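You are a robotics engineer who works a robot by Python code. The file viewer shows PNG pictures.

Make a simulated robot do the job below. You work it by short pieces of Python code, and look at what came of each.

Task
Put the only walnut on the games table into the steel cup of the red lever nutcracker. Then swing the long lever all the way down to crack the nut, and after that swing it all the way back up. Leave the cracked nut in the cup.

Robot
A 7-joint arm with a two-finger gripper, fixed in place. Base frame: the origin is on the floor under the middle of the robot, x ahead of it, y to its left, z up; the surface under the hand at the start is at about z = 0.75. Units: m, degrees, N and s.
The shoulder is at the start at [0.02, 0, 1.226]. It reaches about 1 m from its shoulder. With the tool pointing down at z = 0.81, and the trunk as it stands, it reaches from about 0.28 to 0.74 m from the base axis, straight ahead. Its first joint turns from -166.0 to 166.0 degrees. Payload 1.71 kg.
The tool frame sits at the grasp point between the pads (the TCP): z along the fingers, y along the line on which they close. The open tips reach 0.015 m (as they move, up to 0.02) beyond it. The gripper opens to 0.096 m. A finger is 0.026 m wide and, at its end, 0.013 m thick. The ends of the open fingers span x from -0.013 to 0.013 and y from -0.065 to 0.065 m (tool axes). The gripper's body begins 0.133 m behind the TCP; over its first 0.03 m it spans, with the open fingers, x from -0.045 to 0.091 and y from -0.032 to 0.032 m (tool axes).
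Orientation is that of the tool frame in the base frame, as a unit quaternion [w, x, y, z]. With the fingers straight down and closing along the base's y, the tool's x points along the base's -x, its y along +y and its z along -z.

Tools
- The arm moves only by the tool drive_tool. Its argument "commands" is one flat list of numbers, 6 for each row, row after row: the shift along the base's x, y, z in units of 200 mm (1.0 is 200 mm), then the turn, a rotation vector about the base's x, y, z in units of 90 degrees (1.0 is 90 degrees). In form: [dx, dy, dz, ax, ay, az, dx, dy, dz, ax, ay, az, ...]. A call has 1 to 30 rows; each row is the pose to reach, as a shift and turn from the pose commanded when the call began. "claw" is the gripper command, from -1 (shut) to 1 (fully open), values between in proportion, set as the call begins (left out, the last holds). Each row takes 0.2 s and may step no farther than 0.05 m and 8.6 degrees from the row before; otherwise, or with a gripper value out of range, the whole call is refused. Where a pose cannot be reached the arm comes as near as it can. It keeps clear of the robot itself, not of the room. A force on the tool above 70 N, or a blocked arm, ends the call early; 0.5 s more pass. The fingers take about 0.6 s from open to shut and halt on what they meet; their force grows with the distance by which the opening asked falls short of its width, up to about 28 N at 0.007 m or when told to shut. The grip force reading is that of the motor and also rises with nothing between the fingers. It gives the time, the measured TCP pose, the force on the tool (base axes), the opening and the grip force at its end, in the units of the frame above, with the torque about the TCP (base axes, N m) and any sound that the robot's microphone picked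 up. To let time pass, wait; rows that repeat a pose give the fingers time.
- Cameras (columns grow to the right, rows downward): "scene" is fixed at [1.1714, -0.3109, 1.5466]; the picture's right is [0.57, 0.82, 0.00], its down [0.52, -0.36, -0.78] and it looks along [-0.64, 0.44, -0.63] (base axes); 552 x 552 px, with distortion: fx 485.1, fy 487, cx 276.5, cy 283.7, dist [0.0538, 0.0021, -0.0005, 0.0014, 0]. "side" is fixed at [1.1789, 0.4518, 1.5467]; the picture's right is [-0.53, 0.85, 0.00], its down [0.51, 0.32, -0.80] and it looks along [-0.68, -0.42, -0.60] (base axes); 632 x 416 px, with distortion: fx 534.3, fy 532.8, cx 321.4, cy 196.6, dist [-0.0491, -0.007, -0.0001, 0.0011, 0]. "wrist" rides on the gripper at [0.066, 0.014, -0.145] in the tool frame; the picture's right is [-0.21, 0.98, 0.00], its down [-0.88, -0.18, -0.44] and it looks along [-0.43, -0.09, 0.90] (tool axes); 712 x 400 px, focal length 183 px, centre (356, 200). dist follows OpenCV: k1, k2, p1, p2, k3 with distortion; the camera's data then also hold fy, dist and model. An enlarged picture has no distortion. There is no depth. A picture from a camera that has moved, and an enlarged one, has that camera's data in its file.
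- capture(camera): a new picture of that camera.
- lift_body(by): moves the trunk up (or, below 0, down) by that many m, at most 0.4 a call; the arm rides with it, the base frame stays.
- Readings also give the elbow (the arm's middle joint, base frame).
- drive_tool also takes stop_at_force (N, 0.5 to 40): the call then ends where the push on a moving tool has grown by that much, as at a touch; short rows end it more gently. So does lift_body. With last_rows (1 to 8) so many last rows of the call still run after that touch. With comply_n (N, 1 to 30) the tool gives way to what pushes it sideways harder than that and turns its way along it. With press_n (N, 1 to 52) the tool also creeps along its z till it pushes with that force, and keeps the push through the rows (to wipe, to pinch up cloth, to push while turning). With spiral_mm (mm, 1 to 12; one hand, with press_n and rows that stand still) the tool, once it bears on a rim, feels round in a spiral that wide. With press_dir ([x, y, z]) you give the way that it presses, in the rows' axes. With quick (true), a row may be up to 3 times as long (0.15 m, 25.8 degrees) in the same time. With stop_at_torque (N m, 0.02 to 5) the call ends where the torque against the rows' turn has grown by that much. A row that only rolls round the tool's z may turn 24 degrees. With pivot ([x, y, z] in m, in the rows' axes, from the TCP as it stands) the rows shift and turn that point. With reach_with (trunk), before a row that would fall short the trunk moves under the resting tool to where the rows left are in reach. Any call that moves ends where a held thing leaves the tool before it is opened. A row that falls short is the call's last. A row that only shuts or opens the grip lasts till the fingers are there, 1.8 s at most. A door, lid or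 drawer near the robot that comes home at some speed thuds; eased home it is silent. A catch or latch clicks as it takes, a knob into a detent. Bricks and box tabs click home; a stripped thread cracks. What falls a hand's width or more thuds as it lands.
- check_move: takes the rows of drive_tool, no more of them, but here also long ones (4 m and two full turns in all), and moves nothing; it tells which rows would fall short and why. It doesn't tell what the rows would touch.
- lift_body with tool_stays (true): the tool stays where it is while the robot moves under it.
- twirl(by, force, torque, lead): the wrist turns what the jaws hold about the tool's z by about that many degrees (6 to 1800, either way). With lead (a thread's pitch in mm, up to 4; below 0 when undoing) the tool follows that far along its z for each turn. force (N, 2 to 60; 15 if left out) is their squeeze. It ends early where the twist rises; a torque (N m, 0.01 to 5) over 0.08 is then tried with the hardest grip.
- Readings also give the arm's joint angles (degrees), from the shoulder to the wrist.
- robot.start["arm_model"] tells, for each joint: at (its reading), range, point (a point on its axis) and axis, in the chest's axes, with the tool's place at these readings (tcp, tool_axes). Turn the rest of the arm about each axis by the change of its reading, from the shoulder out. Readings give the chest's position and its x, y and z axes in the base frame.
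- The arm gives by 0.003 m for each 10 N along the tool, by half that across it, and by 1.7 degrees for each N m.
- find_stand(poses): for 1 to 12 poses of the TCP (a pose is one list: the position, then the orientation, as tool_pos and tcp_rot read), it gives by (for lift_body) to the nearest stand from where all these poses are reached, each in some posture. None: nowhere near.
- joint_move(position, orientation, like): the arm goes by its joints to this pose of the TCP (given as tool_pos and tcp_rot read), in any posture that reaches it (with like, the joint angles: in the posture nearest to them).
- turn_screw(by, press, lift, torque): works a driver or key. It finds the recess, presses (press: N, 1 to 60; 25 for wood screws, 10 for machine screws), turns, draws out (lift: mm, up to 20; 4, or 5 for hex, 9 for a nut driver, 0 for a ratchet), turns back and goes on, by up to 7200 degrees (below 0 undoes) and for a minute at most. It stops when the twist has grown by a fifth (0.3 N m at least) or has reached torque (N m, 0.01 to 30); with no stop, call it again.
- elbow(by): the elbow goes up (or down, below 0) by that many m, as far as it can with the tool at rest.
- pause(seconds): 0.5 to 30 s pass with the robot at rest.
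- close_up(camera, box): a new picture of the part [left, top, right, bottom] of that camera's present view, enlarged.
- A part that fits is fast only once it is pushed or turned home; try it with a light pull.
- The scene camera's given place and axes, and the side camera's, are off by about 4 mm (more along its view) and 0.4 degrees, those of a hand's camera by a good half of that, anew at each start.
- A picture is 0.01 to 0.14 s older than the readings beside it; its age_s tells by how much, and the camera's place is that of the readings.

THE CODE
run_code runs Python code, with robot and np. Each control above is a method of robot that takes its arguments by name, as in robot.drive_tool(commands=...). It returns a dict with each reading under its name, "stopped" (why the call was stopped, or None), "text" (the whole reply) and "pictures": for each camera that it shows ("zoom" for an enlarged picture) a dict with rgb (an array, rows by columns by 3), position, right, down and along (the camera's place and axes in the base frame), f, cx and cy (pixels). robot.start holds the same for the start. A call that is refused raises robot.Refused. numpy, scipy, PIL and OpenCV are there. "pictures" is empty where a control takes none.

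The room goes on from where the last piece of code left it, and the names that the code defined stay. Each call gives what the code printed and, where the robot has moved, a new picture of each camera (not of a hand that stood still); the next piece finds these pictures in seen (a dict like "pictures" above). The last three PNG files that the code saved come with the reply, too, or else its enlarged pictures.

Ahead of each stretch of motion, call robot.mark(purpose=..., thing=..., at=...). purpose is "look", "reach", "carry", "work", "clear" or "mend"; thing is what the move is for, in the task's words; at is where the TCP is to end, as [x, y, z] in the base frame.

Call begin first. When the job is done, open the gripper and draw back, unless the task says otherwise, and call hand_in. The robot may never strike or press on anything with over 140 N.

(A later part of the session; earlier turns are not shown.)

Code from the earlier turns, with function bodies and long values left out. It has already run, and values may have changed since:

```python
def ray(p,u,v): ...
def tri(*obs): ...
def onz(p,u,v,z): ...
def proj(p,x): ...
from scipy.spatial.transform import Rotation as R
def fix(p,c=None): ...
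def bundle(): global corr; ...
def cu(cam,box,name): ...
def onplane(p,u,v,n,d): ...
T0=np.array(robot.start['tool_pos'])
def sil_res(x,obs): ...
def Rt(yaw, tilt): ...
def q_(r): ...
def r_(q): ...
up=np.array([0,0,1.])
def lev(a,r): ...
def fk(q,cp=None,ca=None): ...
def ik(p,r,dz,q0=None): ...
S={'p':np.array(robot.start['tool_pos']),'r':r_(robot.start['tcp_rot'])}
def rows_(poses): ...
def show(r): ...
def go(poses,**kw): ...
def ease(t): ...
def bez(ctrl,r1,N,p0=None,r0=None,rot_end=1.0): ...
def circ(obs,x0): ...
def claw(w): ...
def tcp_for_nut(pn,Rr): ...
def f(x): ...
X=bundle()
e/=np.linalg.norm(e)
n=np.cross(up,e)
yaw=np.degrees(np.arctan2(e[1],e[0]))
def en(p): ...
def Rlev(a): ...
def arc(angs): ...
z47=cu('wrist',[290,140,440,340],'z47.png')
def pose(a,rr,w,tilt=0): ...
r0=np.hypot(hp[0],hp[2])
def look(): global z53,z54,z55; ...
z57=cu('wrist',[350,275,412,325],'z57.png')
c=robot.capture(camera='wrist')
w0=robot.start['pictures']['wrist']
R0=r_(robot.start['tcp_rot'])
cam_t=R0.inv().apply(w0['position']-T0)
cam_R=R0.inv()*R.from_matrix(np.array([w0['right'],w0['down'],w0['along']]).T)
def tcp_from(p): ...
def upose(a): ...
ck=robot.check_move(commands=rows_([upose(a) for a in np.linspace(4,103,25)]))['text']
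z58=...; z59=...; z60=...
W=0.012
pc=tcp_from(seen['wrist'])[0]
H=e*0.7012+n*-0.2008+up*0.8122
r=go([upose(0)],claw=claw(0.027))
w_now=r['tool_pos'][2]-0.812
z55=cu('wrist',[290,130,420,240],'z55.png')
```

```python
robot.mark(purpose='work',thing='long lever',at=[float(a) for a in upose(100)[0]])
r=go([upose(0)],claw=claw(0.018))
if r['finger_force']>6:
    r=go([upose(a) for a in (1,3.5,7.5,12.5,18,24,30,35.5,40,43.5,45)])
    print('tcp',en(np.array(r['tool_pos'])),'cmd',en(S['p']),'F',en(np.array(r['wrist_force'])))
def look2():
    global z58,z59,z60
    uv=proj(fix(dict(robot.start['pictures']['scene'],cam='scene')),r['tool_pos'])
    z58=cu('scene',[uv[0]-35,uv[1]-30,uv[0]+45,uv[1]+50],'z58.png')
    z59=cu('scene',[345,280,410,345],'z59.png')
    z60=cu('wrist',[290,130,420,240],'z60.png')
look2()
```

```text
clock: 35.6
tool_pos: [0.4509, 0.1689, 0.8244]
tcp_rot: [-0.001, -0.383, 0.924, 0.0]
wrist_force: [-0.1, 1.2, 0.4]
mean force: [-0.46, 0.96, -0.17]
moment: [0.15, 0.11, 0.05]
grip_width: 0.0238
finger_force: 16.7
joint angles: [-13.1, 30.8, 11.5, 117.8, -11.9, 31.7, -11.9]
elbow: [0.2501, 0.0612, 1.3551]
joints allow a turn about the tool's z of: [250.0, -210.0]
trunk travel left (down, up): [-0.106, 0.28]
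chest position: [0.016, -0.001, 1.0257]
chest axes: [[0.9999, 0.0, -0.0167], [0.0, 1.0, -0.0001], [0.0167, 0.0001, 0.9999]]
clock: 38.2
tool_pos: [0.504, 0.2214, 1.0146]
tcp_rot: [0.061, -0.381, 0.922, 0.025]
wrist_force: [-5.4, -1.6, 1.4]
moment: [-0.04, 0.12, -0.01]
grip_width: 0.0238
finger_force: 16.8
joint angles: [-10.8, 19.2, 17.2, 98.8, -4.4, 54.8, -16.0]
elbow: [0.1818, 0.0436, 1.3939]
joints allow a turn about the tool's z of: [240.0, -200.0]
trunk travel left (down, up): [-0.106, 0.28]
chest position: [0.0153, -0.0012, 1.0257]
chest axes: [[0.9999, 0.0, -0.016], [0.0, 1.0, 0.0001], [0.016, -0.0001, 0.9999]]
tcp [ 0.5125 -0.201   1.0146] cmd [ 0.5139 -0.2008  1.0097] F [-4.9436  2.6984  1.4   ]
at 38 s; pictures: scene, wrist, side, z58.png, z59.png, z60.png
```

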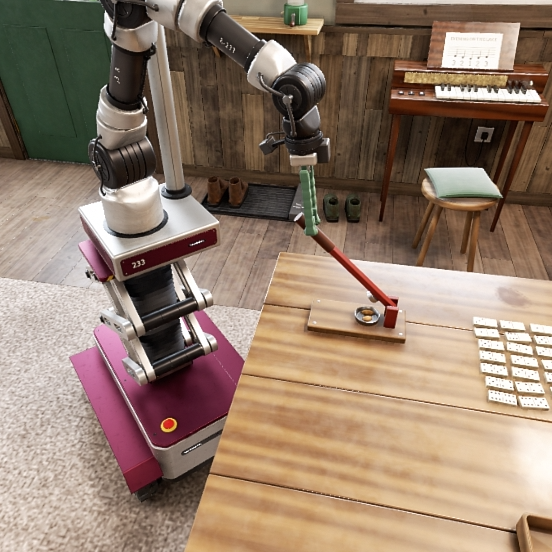

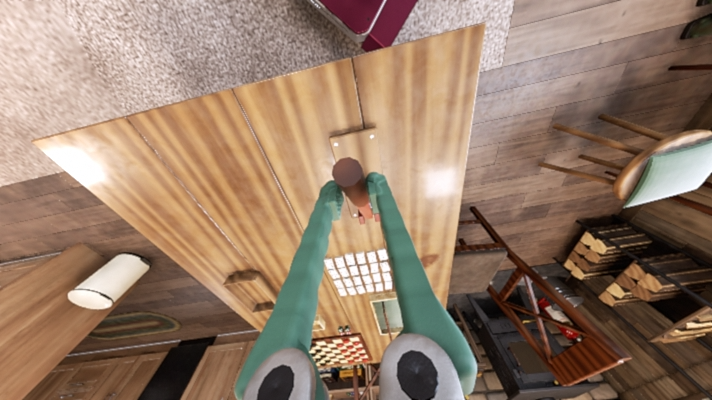

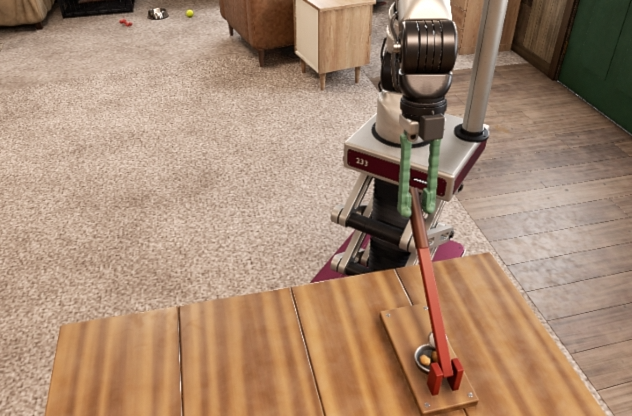

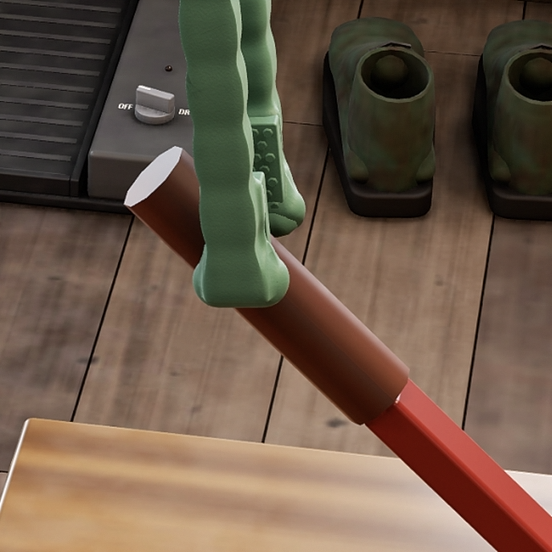

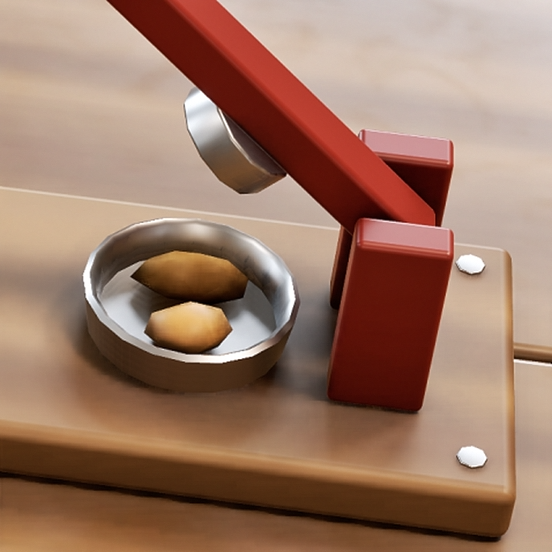

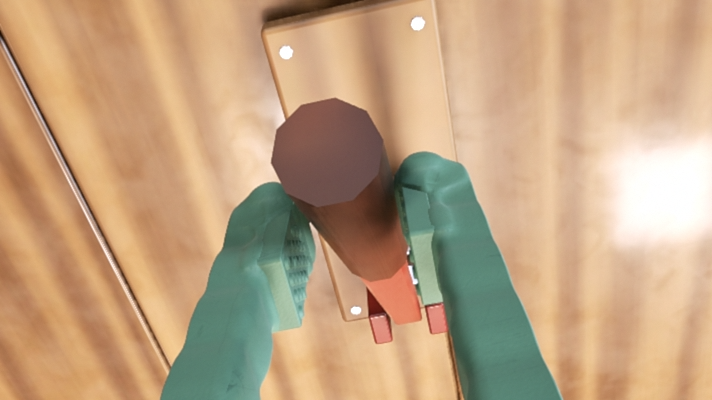

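```python
tip,err=tri((fix(z58),153,177),(fix(z60),328,152));d=en(tip-H);al=np.degrees(np.arctan2(d[2],-d[0]));print(en(tip),err,al,np.hypot(d[0],d[2]))
d0=en(X['handle_top']-H);print('start angle',np.degrees(np.arctan2(d0[2],-d0[0])),np.hypot(d0[0],d0[2]))
pc,rc=tcp_from(z60);Tp=(pc+np.array(r['tool_pos']))/2;Tr=r_(r['tcp_rot']);print(en(pc),en(Tp))
A=Tr.inv().apply(tip-Tp);B=Tr.inv().apply(H-Tp)
t=(0.012-A[2])/(B[2]-A[2]);cpt=A+(B-A)*t;print('contact in tool',cpt,'radius',np.linalg.norm(cpt-B))
```

```text
[ 0.4842 -0.1994  1.0212] [0.0005 0.0005] 43.93489946918795 0.3012687366330875
start angle 100.10902158493917 0.30215769703749457
[ 0.5104 -0.1989  1.0147] [ 0.5114 -0.1999  1.0146]
contact in tool [0.0085 0.0004 0.012 ] radius 0.27300300917483694
at 38 s; pictures: none, as the robot has not moved
```

```python
PV=np.array([0.0085,0,0.012]);tilt0=20*35/90
def vpose(a,rr=0.2722):
    Rr=Rt(yaw,tilt0+(20-tilt0)*float(np.clip((a-44)/54,0,1)));return (lev(a,rr)-Rr.apply(PV),Rr)
robot.mark(purpose='work',thing='long lever',at=[float(a) for a in vpose(100)[0]])
path=[vpose(a) for a in (45.5,48.5,53,58.5,64.5,70.5,76.5,82,87,91.5,95,97,98)]
ck=robot.check_move(commands=rows_(path+[vpose(103)]))['text'];print(ck)
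if ck.startswith('every'):
    r=go(path)
    print('tcp',en(np.array(r['tool_pos'])),'cmd',en(S['p']),'F',en(np.array(r['wrist_force'])))
    if not r['stopped'] and abs(np.array(r['wrist_force'])@e)<5:
        r=go([vpose(a) for a in (98.8,99.6,100.3,101,101.7,102.4)],stop_at_force=5)
        print('tcp',en(np.array(r['tool_pos'])),'cmd',en(S['p']),'F',en(np.array(r['wrist_force'])))
    z61=cu('scene',[380,175,470,265],'z61.png')
    z62=cu('wrist',[290,130,420,240],'z62.png')
```

```text
would fall short: row 14 (row 14: the arm is stretched; short by 0.012 m and 0.0 degrees; the last pose is in reach with the trunk moved by 0.05 m; with reach_with the robot looks for a place from which the rows are in reach)
at 38 s; pictures: scene, wrist, side
```

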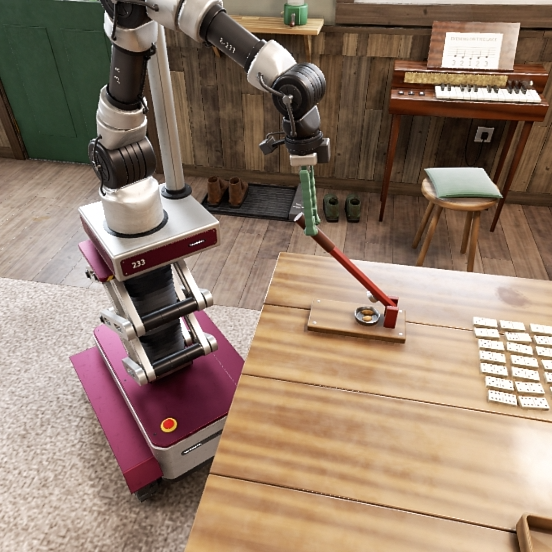

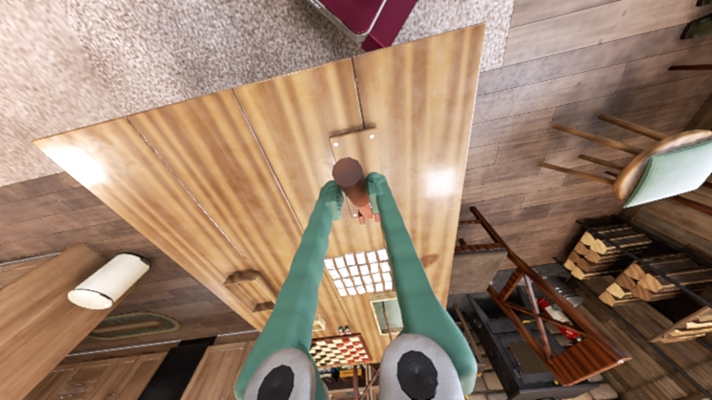

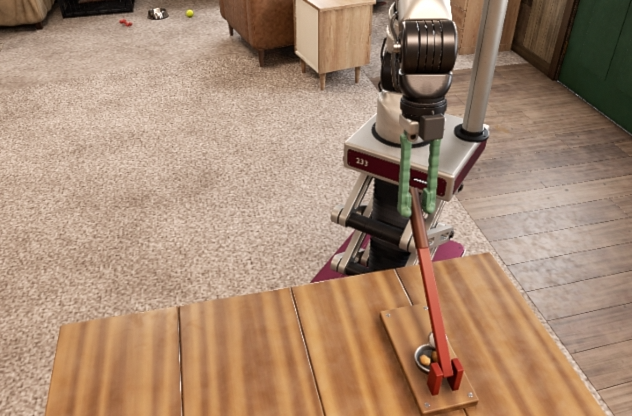

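```python
def vpose(a,rr=0.2722):
    Rr=Rt(yaw,tilt0+(28-tilt0)*float(np.clip((a-44)/54,0,1)));return (lev(a,rr)-Rr.apply(PV),Rr)
robot.mark(purpose='work',thing='long lever',at=[float(a) for a in vpose(100)[0]])
path=[vpose(a) for a in (45.5,48.5,53,58.5,64.5,70.5,76.5,82,87,91.5,95,97,98)]
ck=robot.check_move(commands=rows_(path+[vpose(103)]))['text'];print(ck)
if ck.startswith('every'):
    r=go(path)
    print('tcp',en(np.array(r['tool_pos'])),'cmd',en(S['p']),'F',en(np.array(r['wrist_force'])))
    if not r['stopped'] and abs(np.array(r['wrist_force'])@e)<5:
        r=go([vpose(a) for a in (98.8,99.6,100.3,101,101.7,102.4,103)],stop_at_force=5)
        print('tcp',en(np.array(r['tool_pos'])),'cmd',en(S['p']),'F',en(np.array(r['wrist_force'])))
    z61=cu('scene',[380,175,470,265],'z61.png')
    z62=cu('wrist',[290,130,420,240],'z62.png')
```

```text
every row is in reach
clock: 41.2
tool_pos: [0.6663, 0.3831, 1.0967]
tcp_rot: [0.222, -0.371, 0.897, 0.092]
wrist_force: [-1.6, -2.3, -11.0]
moment: [-0.11, 0.04, 0.01]
grip_width: 0.0235
finger_force: 16.1
joint angles: [-20.4, 38.3, 17.6, 57.3, -6.0, 57.7, -11.5]
elbow: [0.2793, 0.1055, 1.3222]
joints allow a turn about the tool's z of: [200.0, -180.0]
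trunk travel left (down, up): [-0.106, 0.28]
chest position: [0.017, 0.0008, 1.0245]
chest axes: [[0.9998, 0.0, -0.0174], [0.0, 1.0, -0.0003], [0.0174, 0.0003, 0.9998]]
tcp [ 0.7416 -0.202   1.0967] cmd [ 0.741  -0.2008  1.0963] F [ -2.7588  -0.4886 -11.    ]
clock: 42.8
tool_pos: [0.6725, 0.3906, 1.0957]
tcp_rot: [0.223, -0.372, 0.896, 0.093]
wrist_force: [-1.8, -0.8, -11.2]
moment: [-0.03, 0.02, -0.01]
grip_width: 0.0235
finger_force: 15.7
joint angles: [-21.2, 40.1, 17.4, 54.0, -6.3, 59.0, -11.4]
elbow: [0.286, 0.1149, 1.311]
joints allow a turn about the tool's z of: [200.0, -170.0]
trunk travel left (down, up): [-0.106, 0.28]
chest position: [0.0169, 0.0008, 1.0244]
chest axes: [[0.9999, 0.0, -0.0172], [0.0, 1.0, -0.0004], [0.0172, 0.0004, 0.9999]]
stopped in row 5: the force on the tool changed by as much as was asked; the commanded pose now lies on the row's line, as far along as the tool got
tcp [ 0.7513 -0.2011  1.0957] cmd [ 0.7513 -0.2011  1.0957] F [ -1.8368   0.7113 -11.2   ]
at 43 s; pictures: scene, wrist, side, z61.png, z62.png
```

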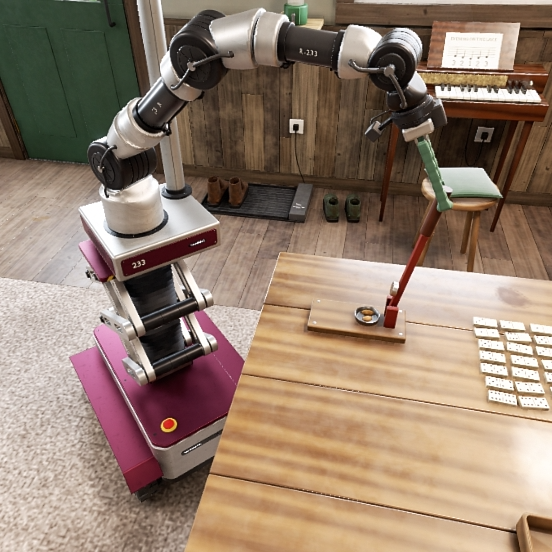

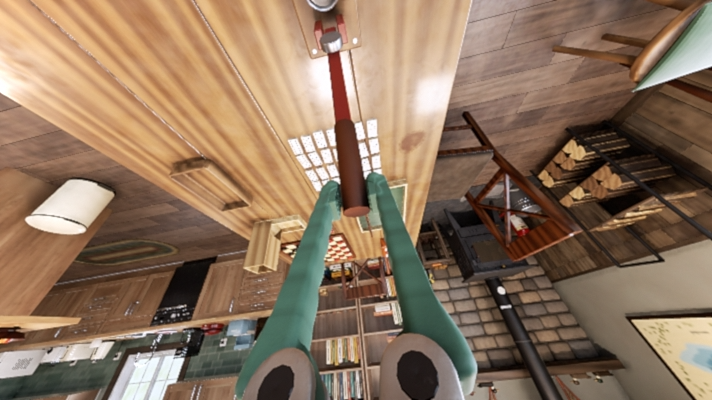

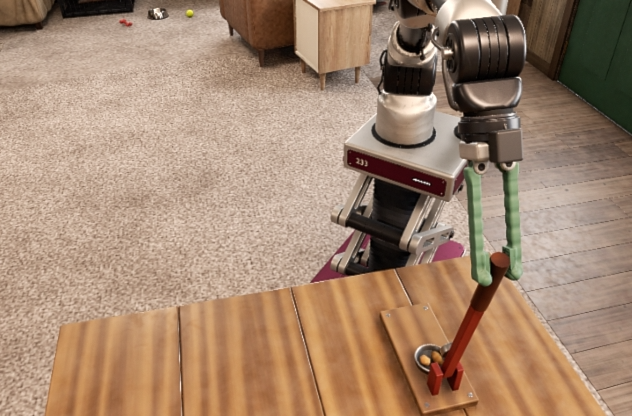

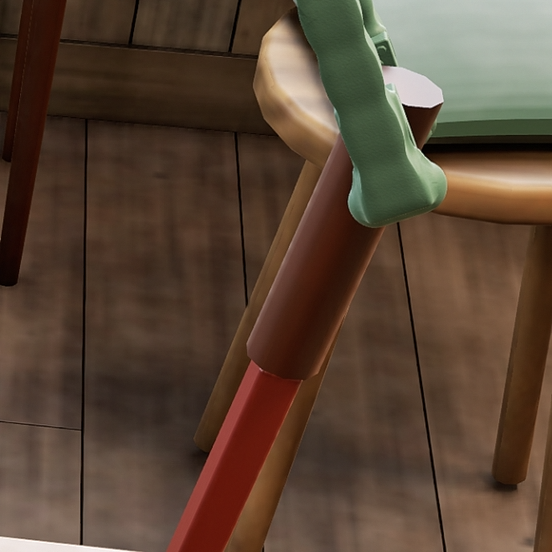

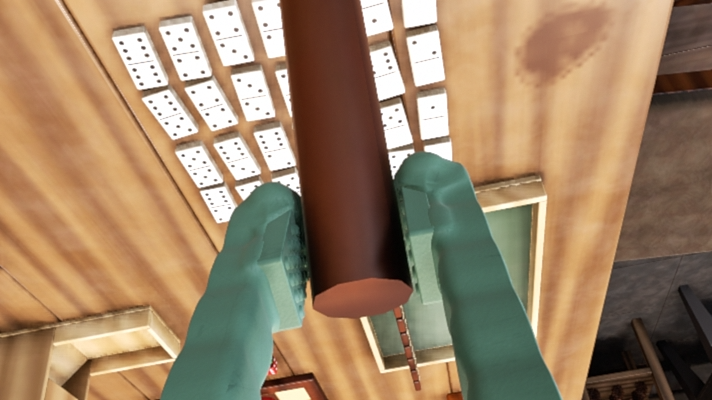

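```python
p0=S['p'].copy();pe=p0-e*0.13+up*0.07
robot.mark(purpose='clear',thing='long lever',at=[float(a) for a in pe])
r=go([(p0,S['r'])],claw=claw(0.07))
path=bez([pe],S['r'],7)
ck=robot.check_move(commands=rows_(path))['text'];print(ck)
if ck.startswith('every') and r['grip_width']>0.05:
    r=go(path,claw=1)
z63=cu('scene',[380,175,470,265],'z63.png')
z64=cu('scene',[335,262,425,352],'z64.png')
z65=cu('side',[365,240,541,416],'z65.png')
```

```text
clock: 43.7
tool_pos: [0.6711, 0.3899, 1.0952]
tcp_rot: [0.224, -0.371, 0.896, 0.093]
wrist_force: [-0.2, -1.1, 0.9]
mean force: [-0.71, -0.11, -2.35]
moment: [-0.01, -0.01, -0.01]
grip_width: 0.0698
finger_force: 0.1
joint angles: [-21.2, 39.9, 17.4, 54.5, -6.2, 58.6, -11.3]
elbow: [0.2853, 0.1153, 1.3112]
joints allow a turn about the tool's z of: [200.0, -170.0]
trunk travel left (down, up): [-0.106, 0.28]
chest position: [0.0165, 0.0005, 1.0245]
chest axes: [[0.9999, 0.0, -0.0167], [0.0, 1.0, 0.0], [0.0167, 0.0, 0.9999]]
every row is in reach
clock: 45.5
tool_pos: [0.5806, 0.2978, 1.164]
tcp_rot: [0.225, -0.371, 0.896, 0.094]
wrist_force: [-0.8, 0.0, -0.1]
moment: [0.01, -0.05, -0.01]
grip_width: 0.0956
finger_force: 0.0
joint angles: [-10.1, 18.4, 20.9, 79.0, 1.1, 55.8, -17.0]
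elbow: [0.179, 0.0393, 1.3971]
joints allow a turn about the tool's z of: [200.0, -190.0]
trunk travel left (down, up): [-0.106, 0.28]
chest position: [0.017, -0.0011, 1.0266]
chest axes: [[0.9999, 0.0, -0.0165], [0.0, 1.0, 0.0001], [0.0165, -0.0001, 0.9999]]
at 45 s; pictures: scene, wrist, side, z63.png, z64.png, z65.png
```

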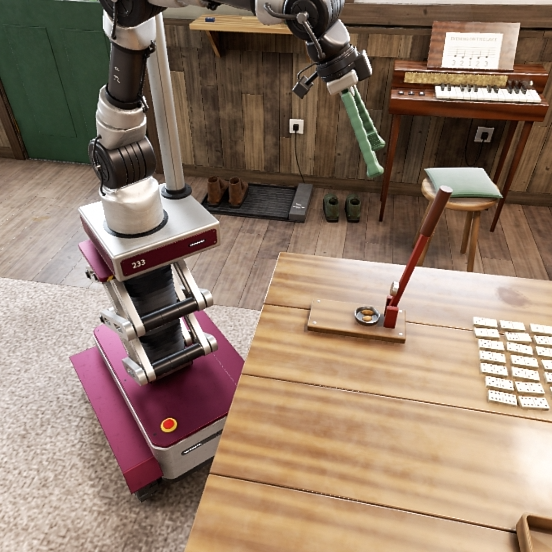

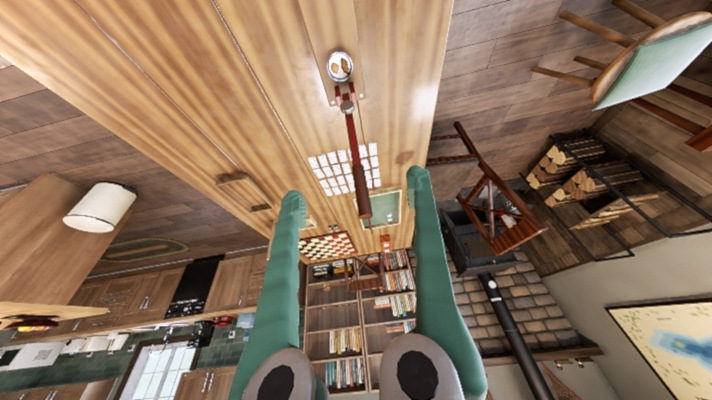

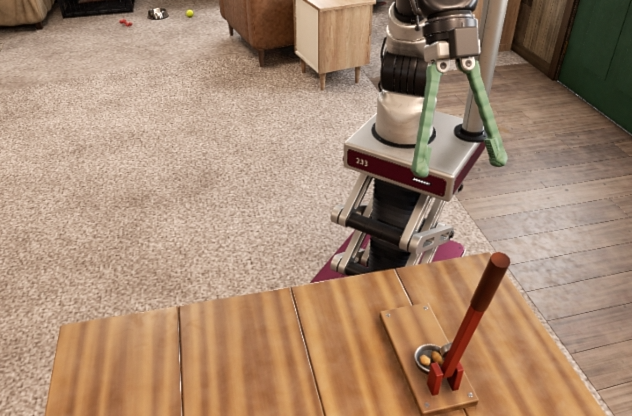

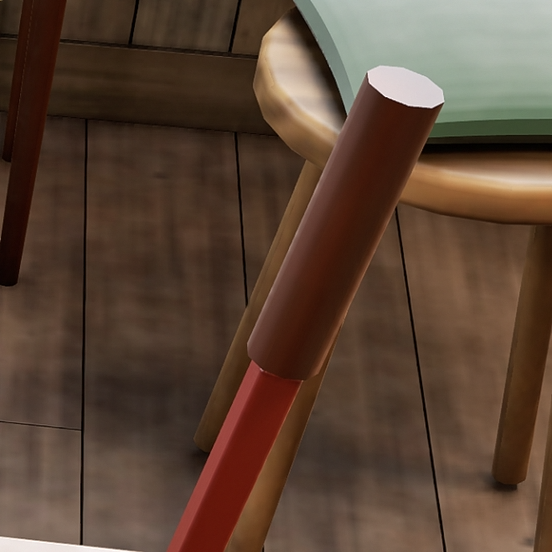

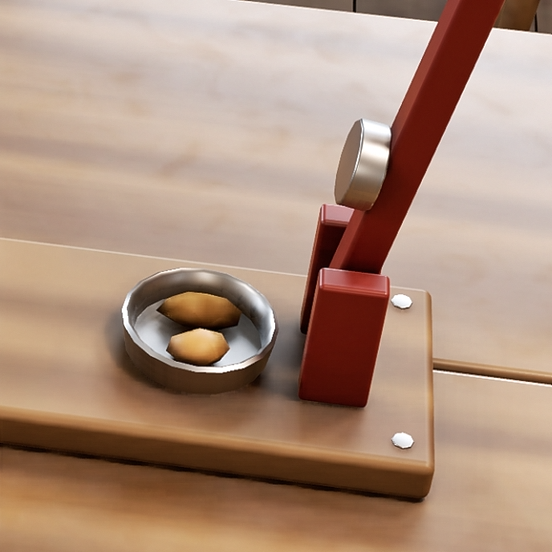

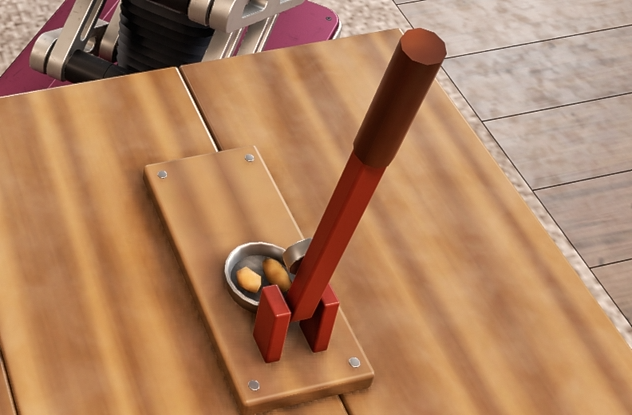

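Request:
hand_in()

```text
Handed in.
```

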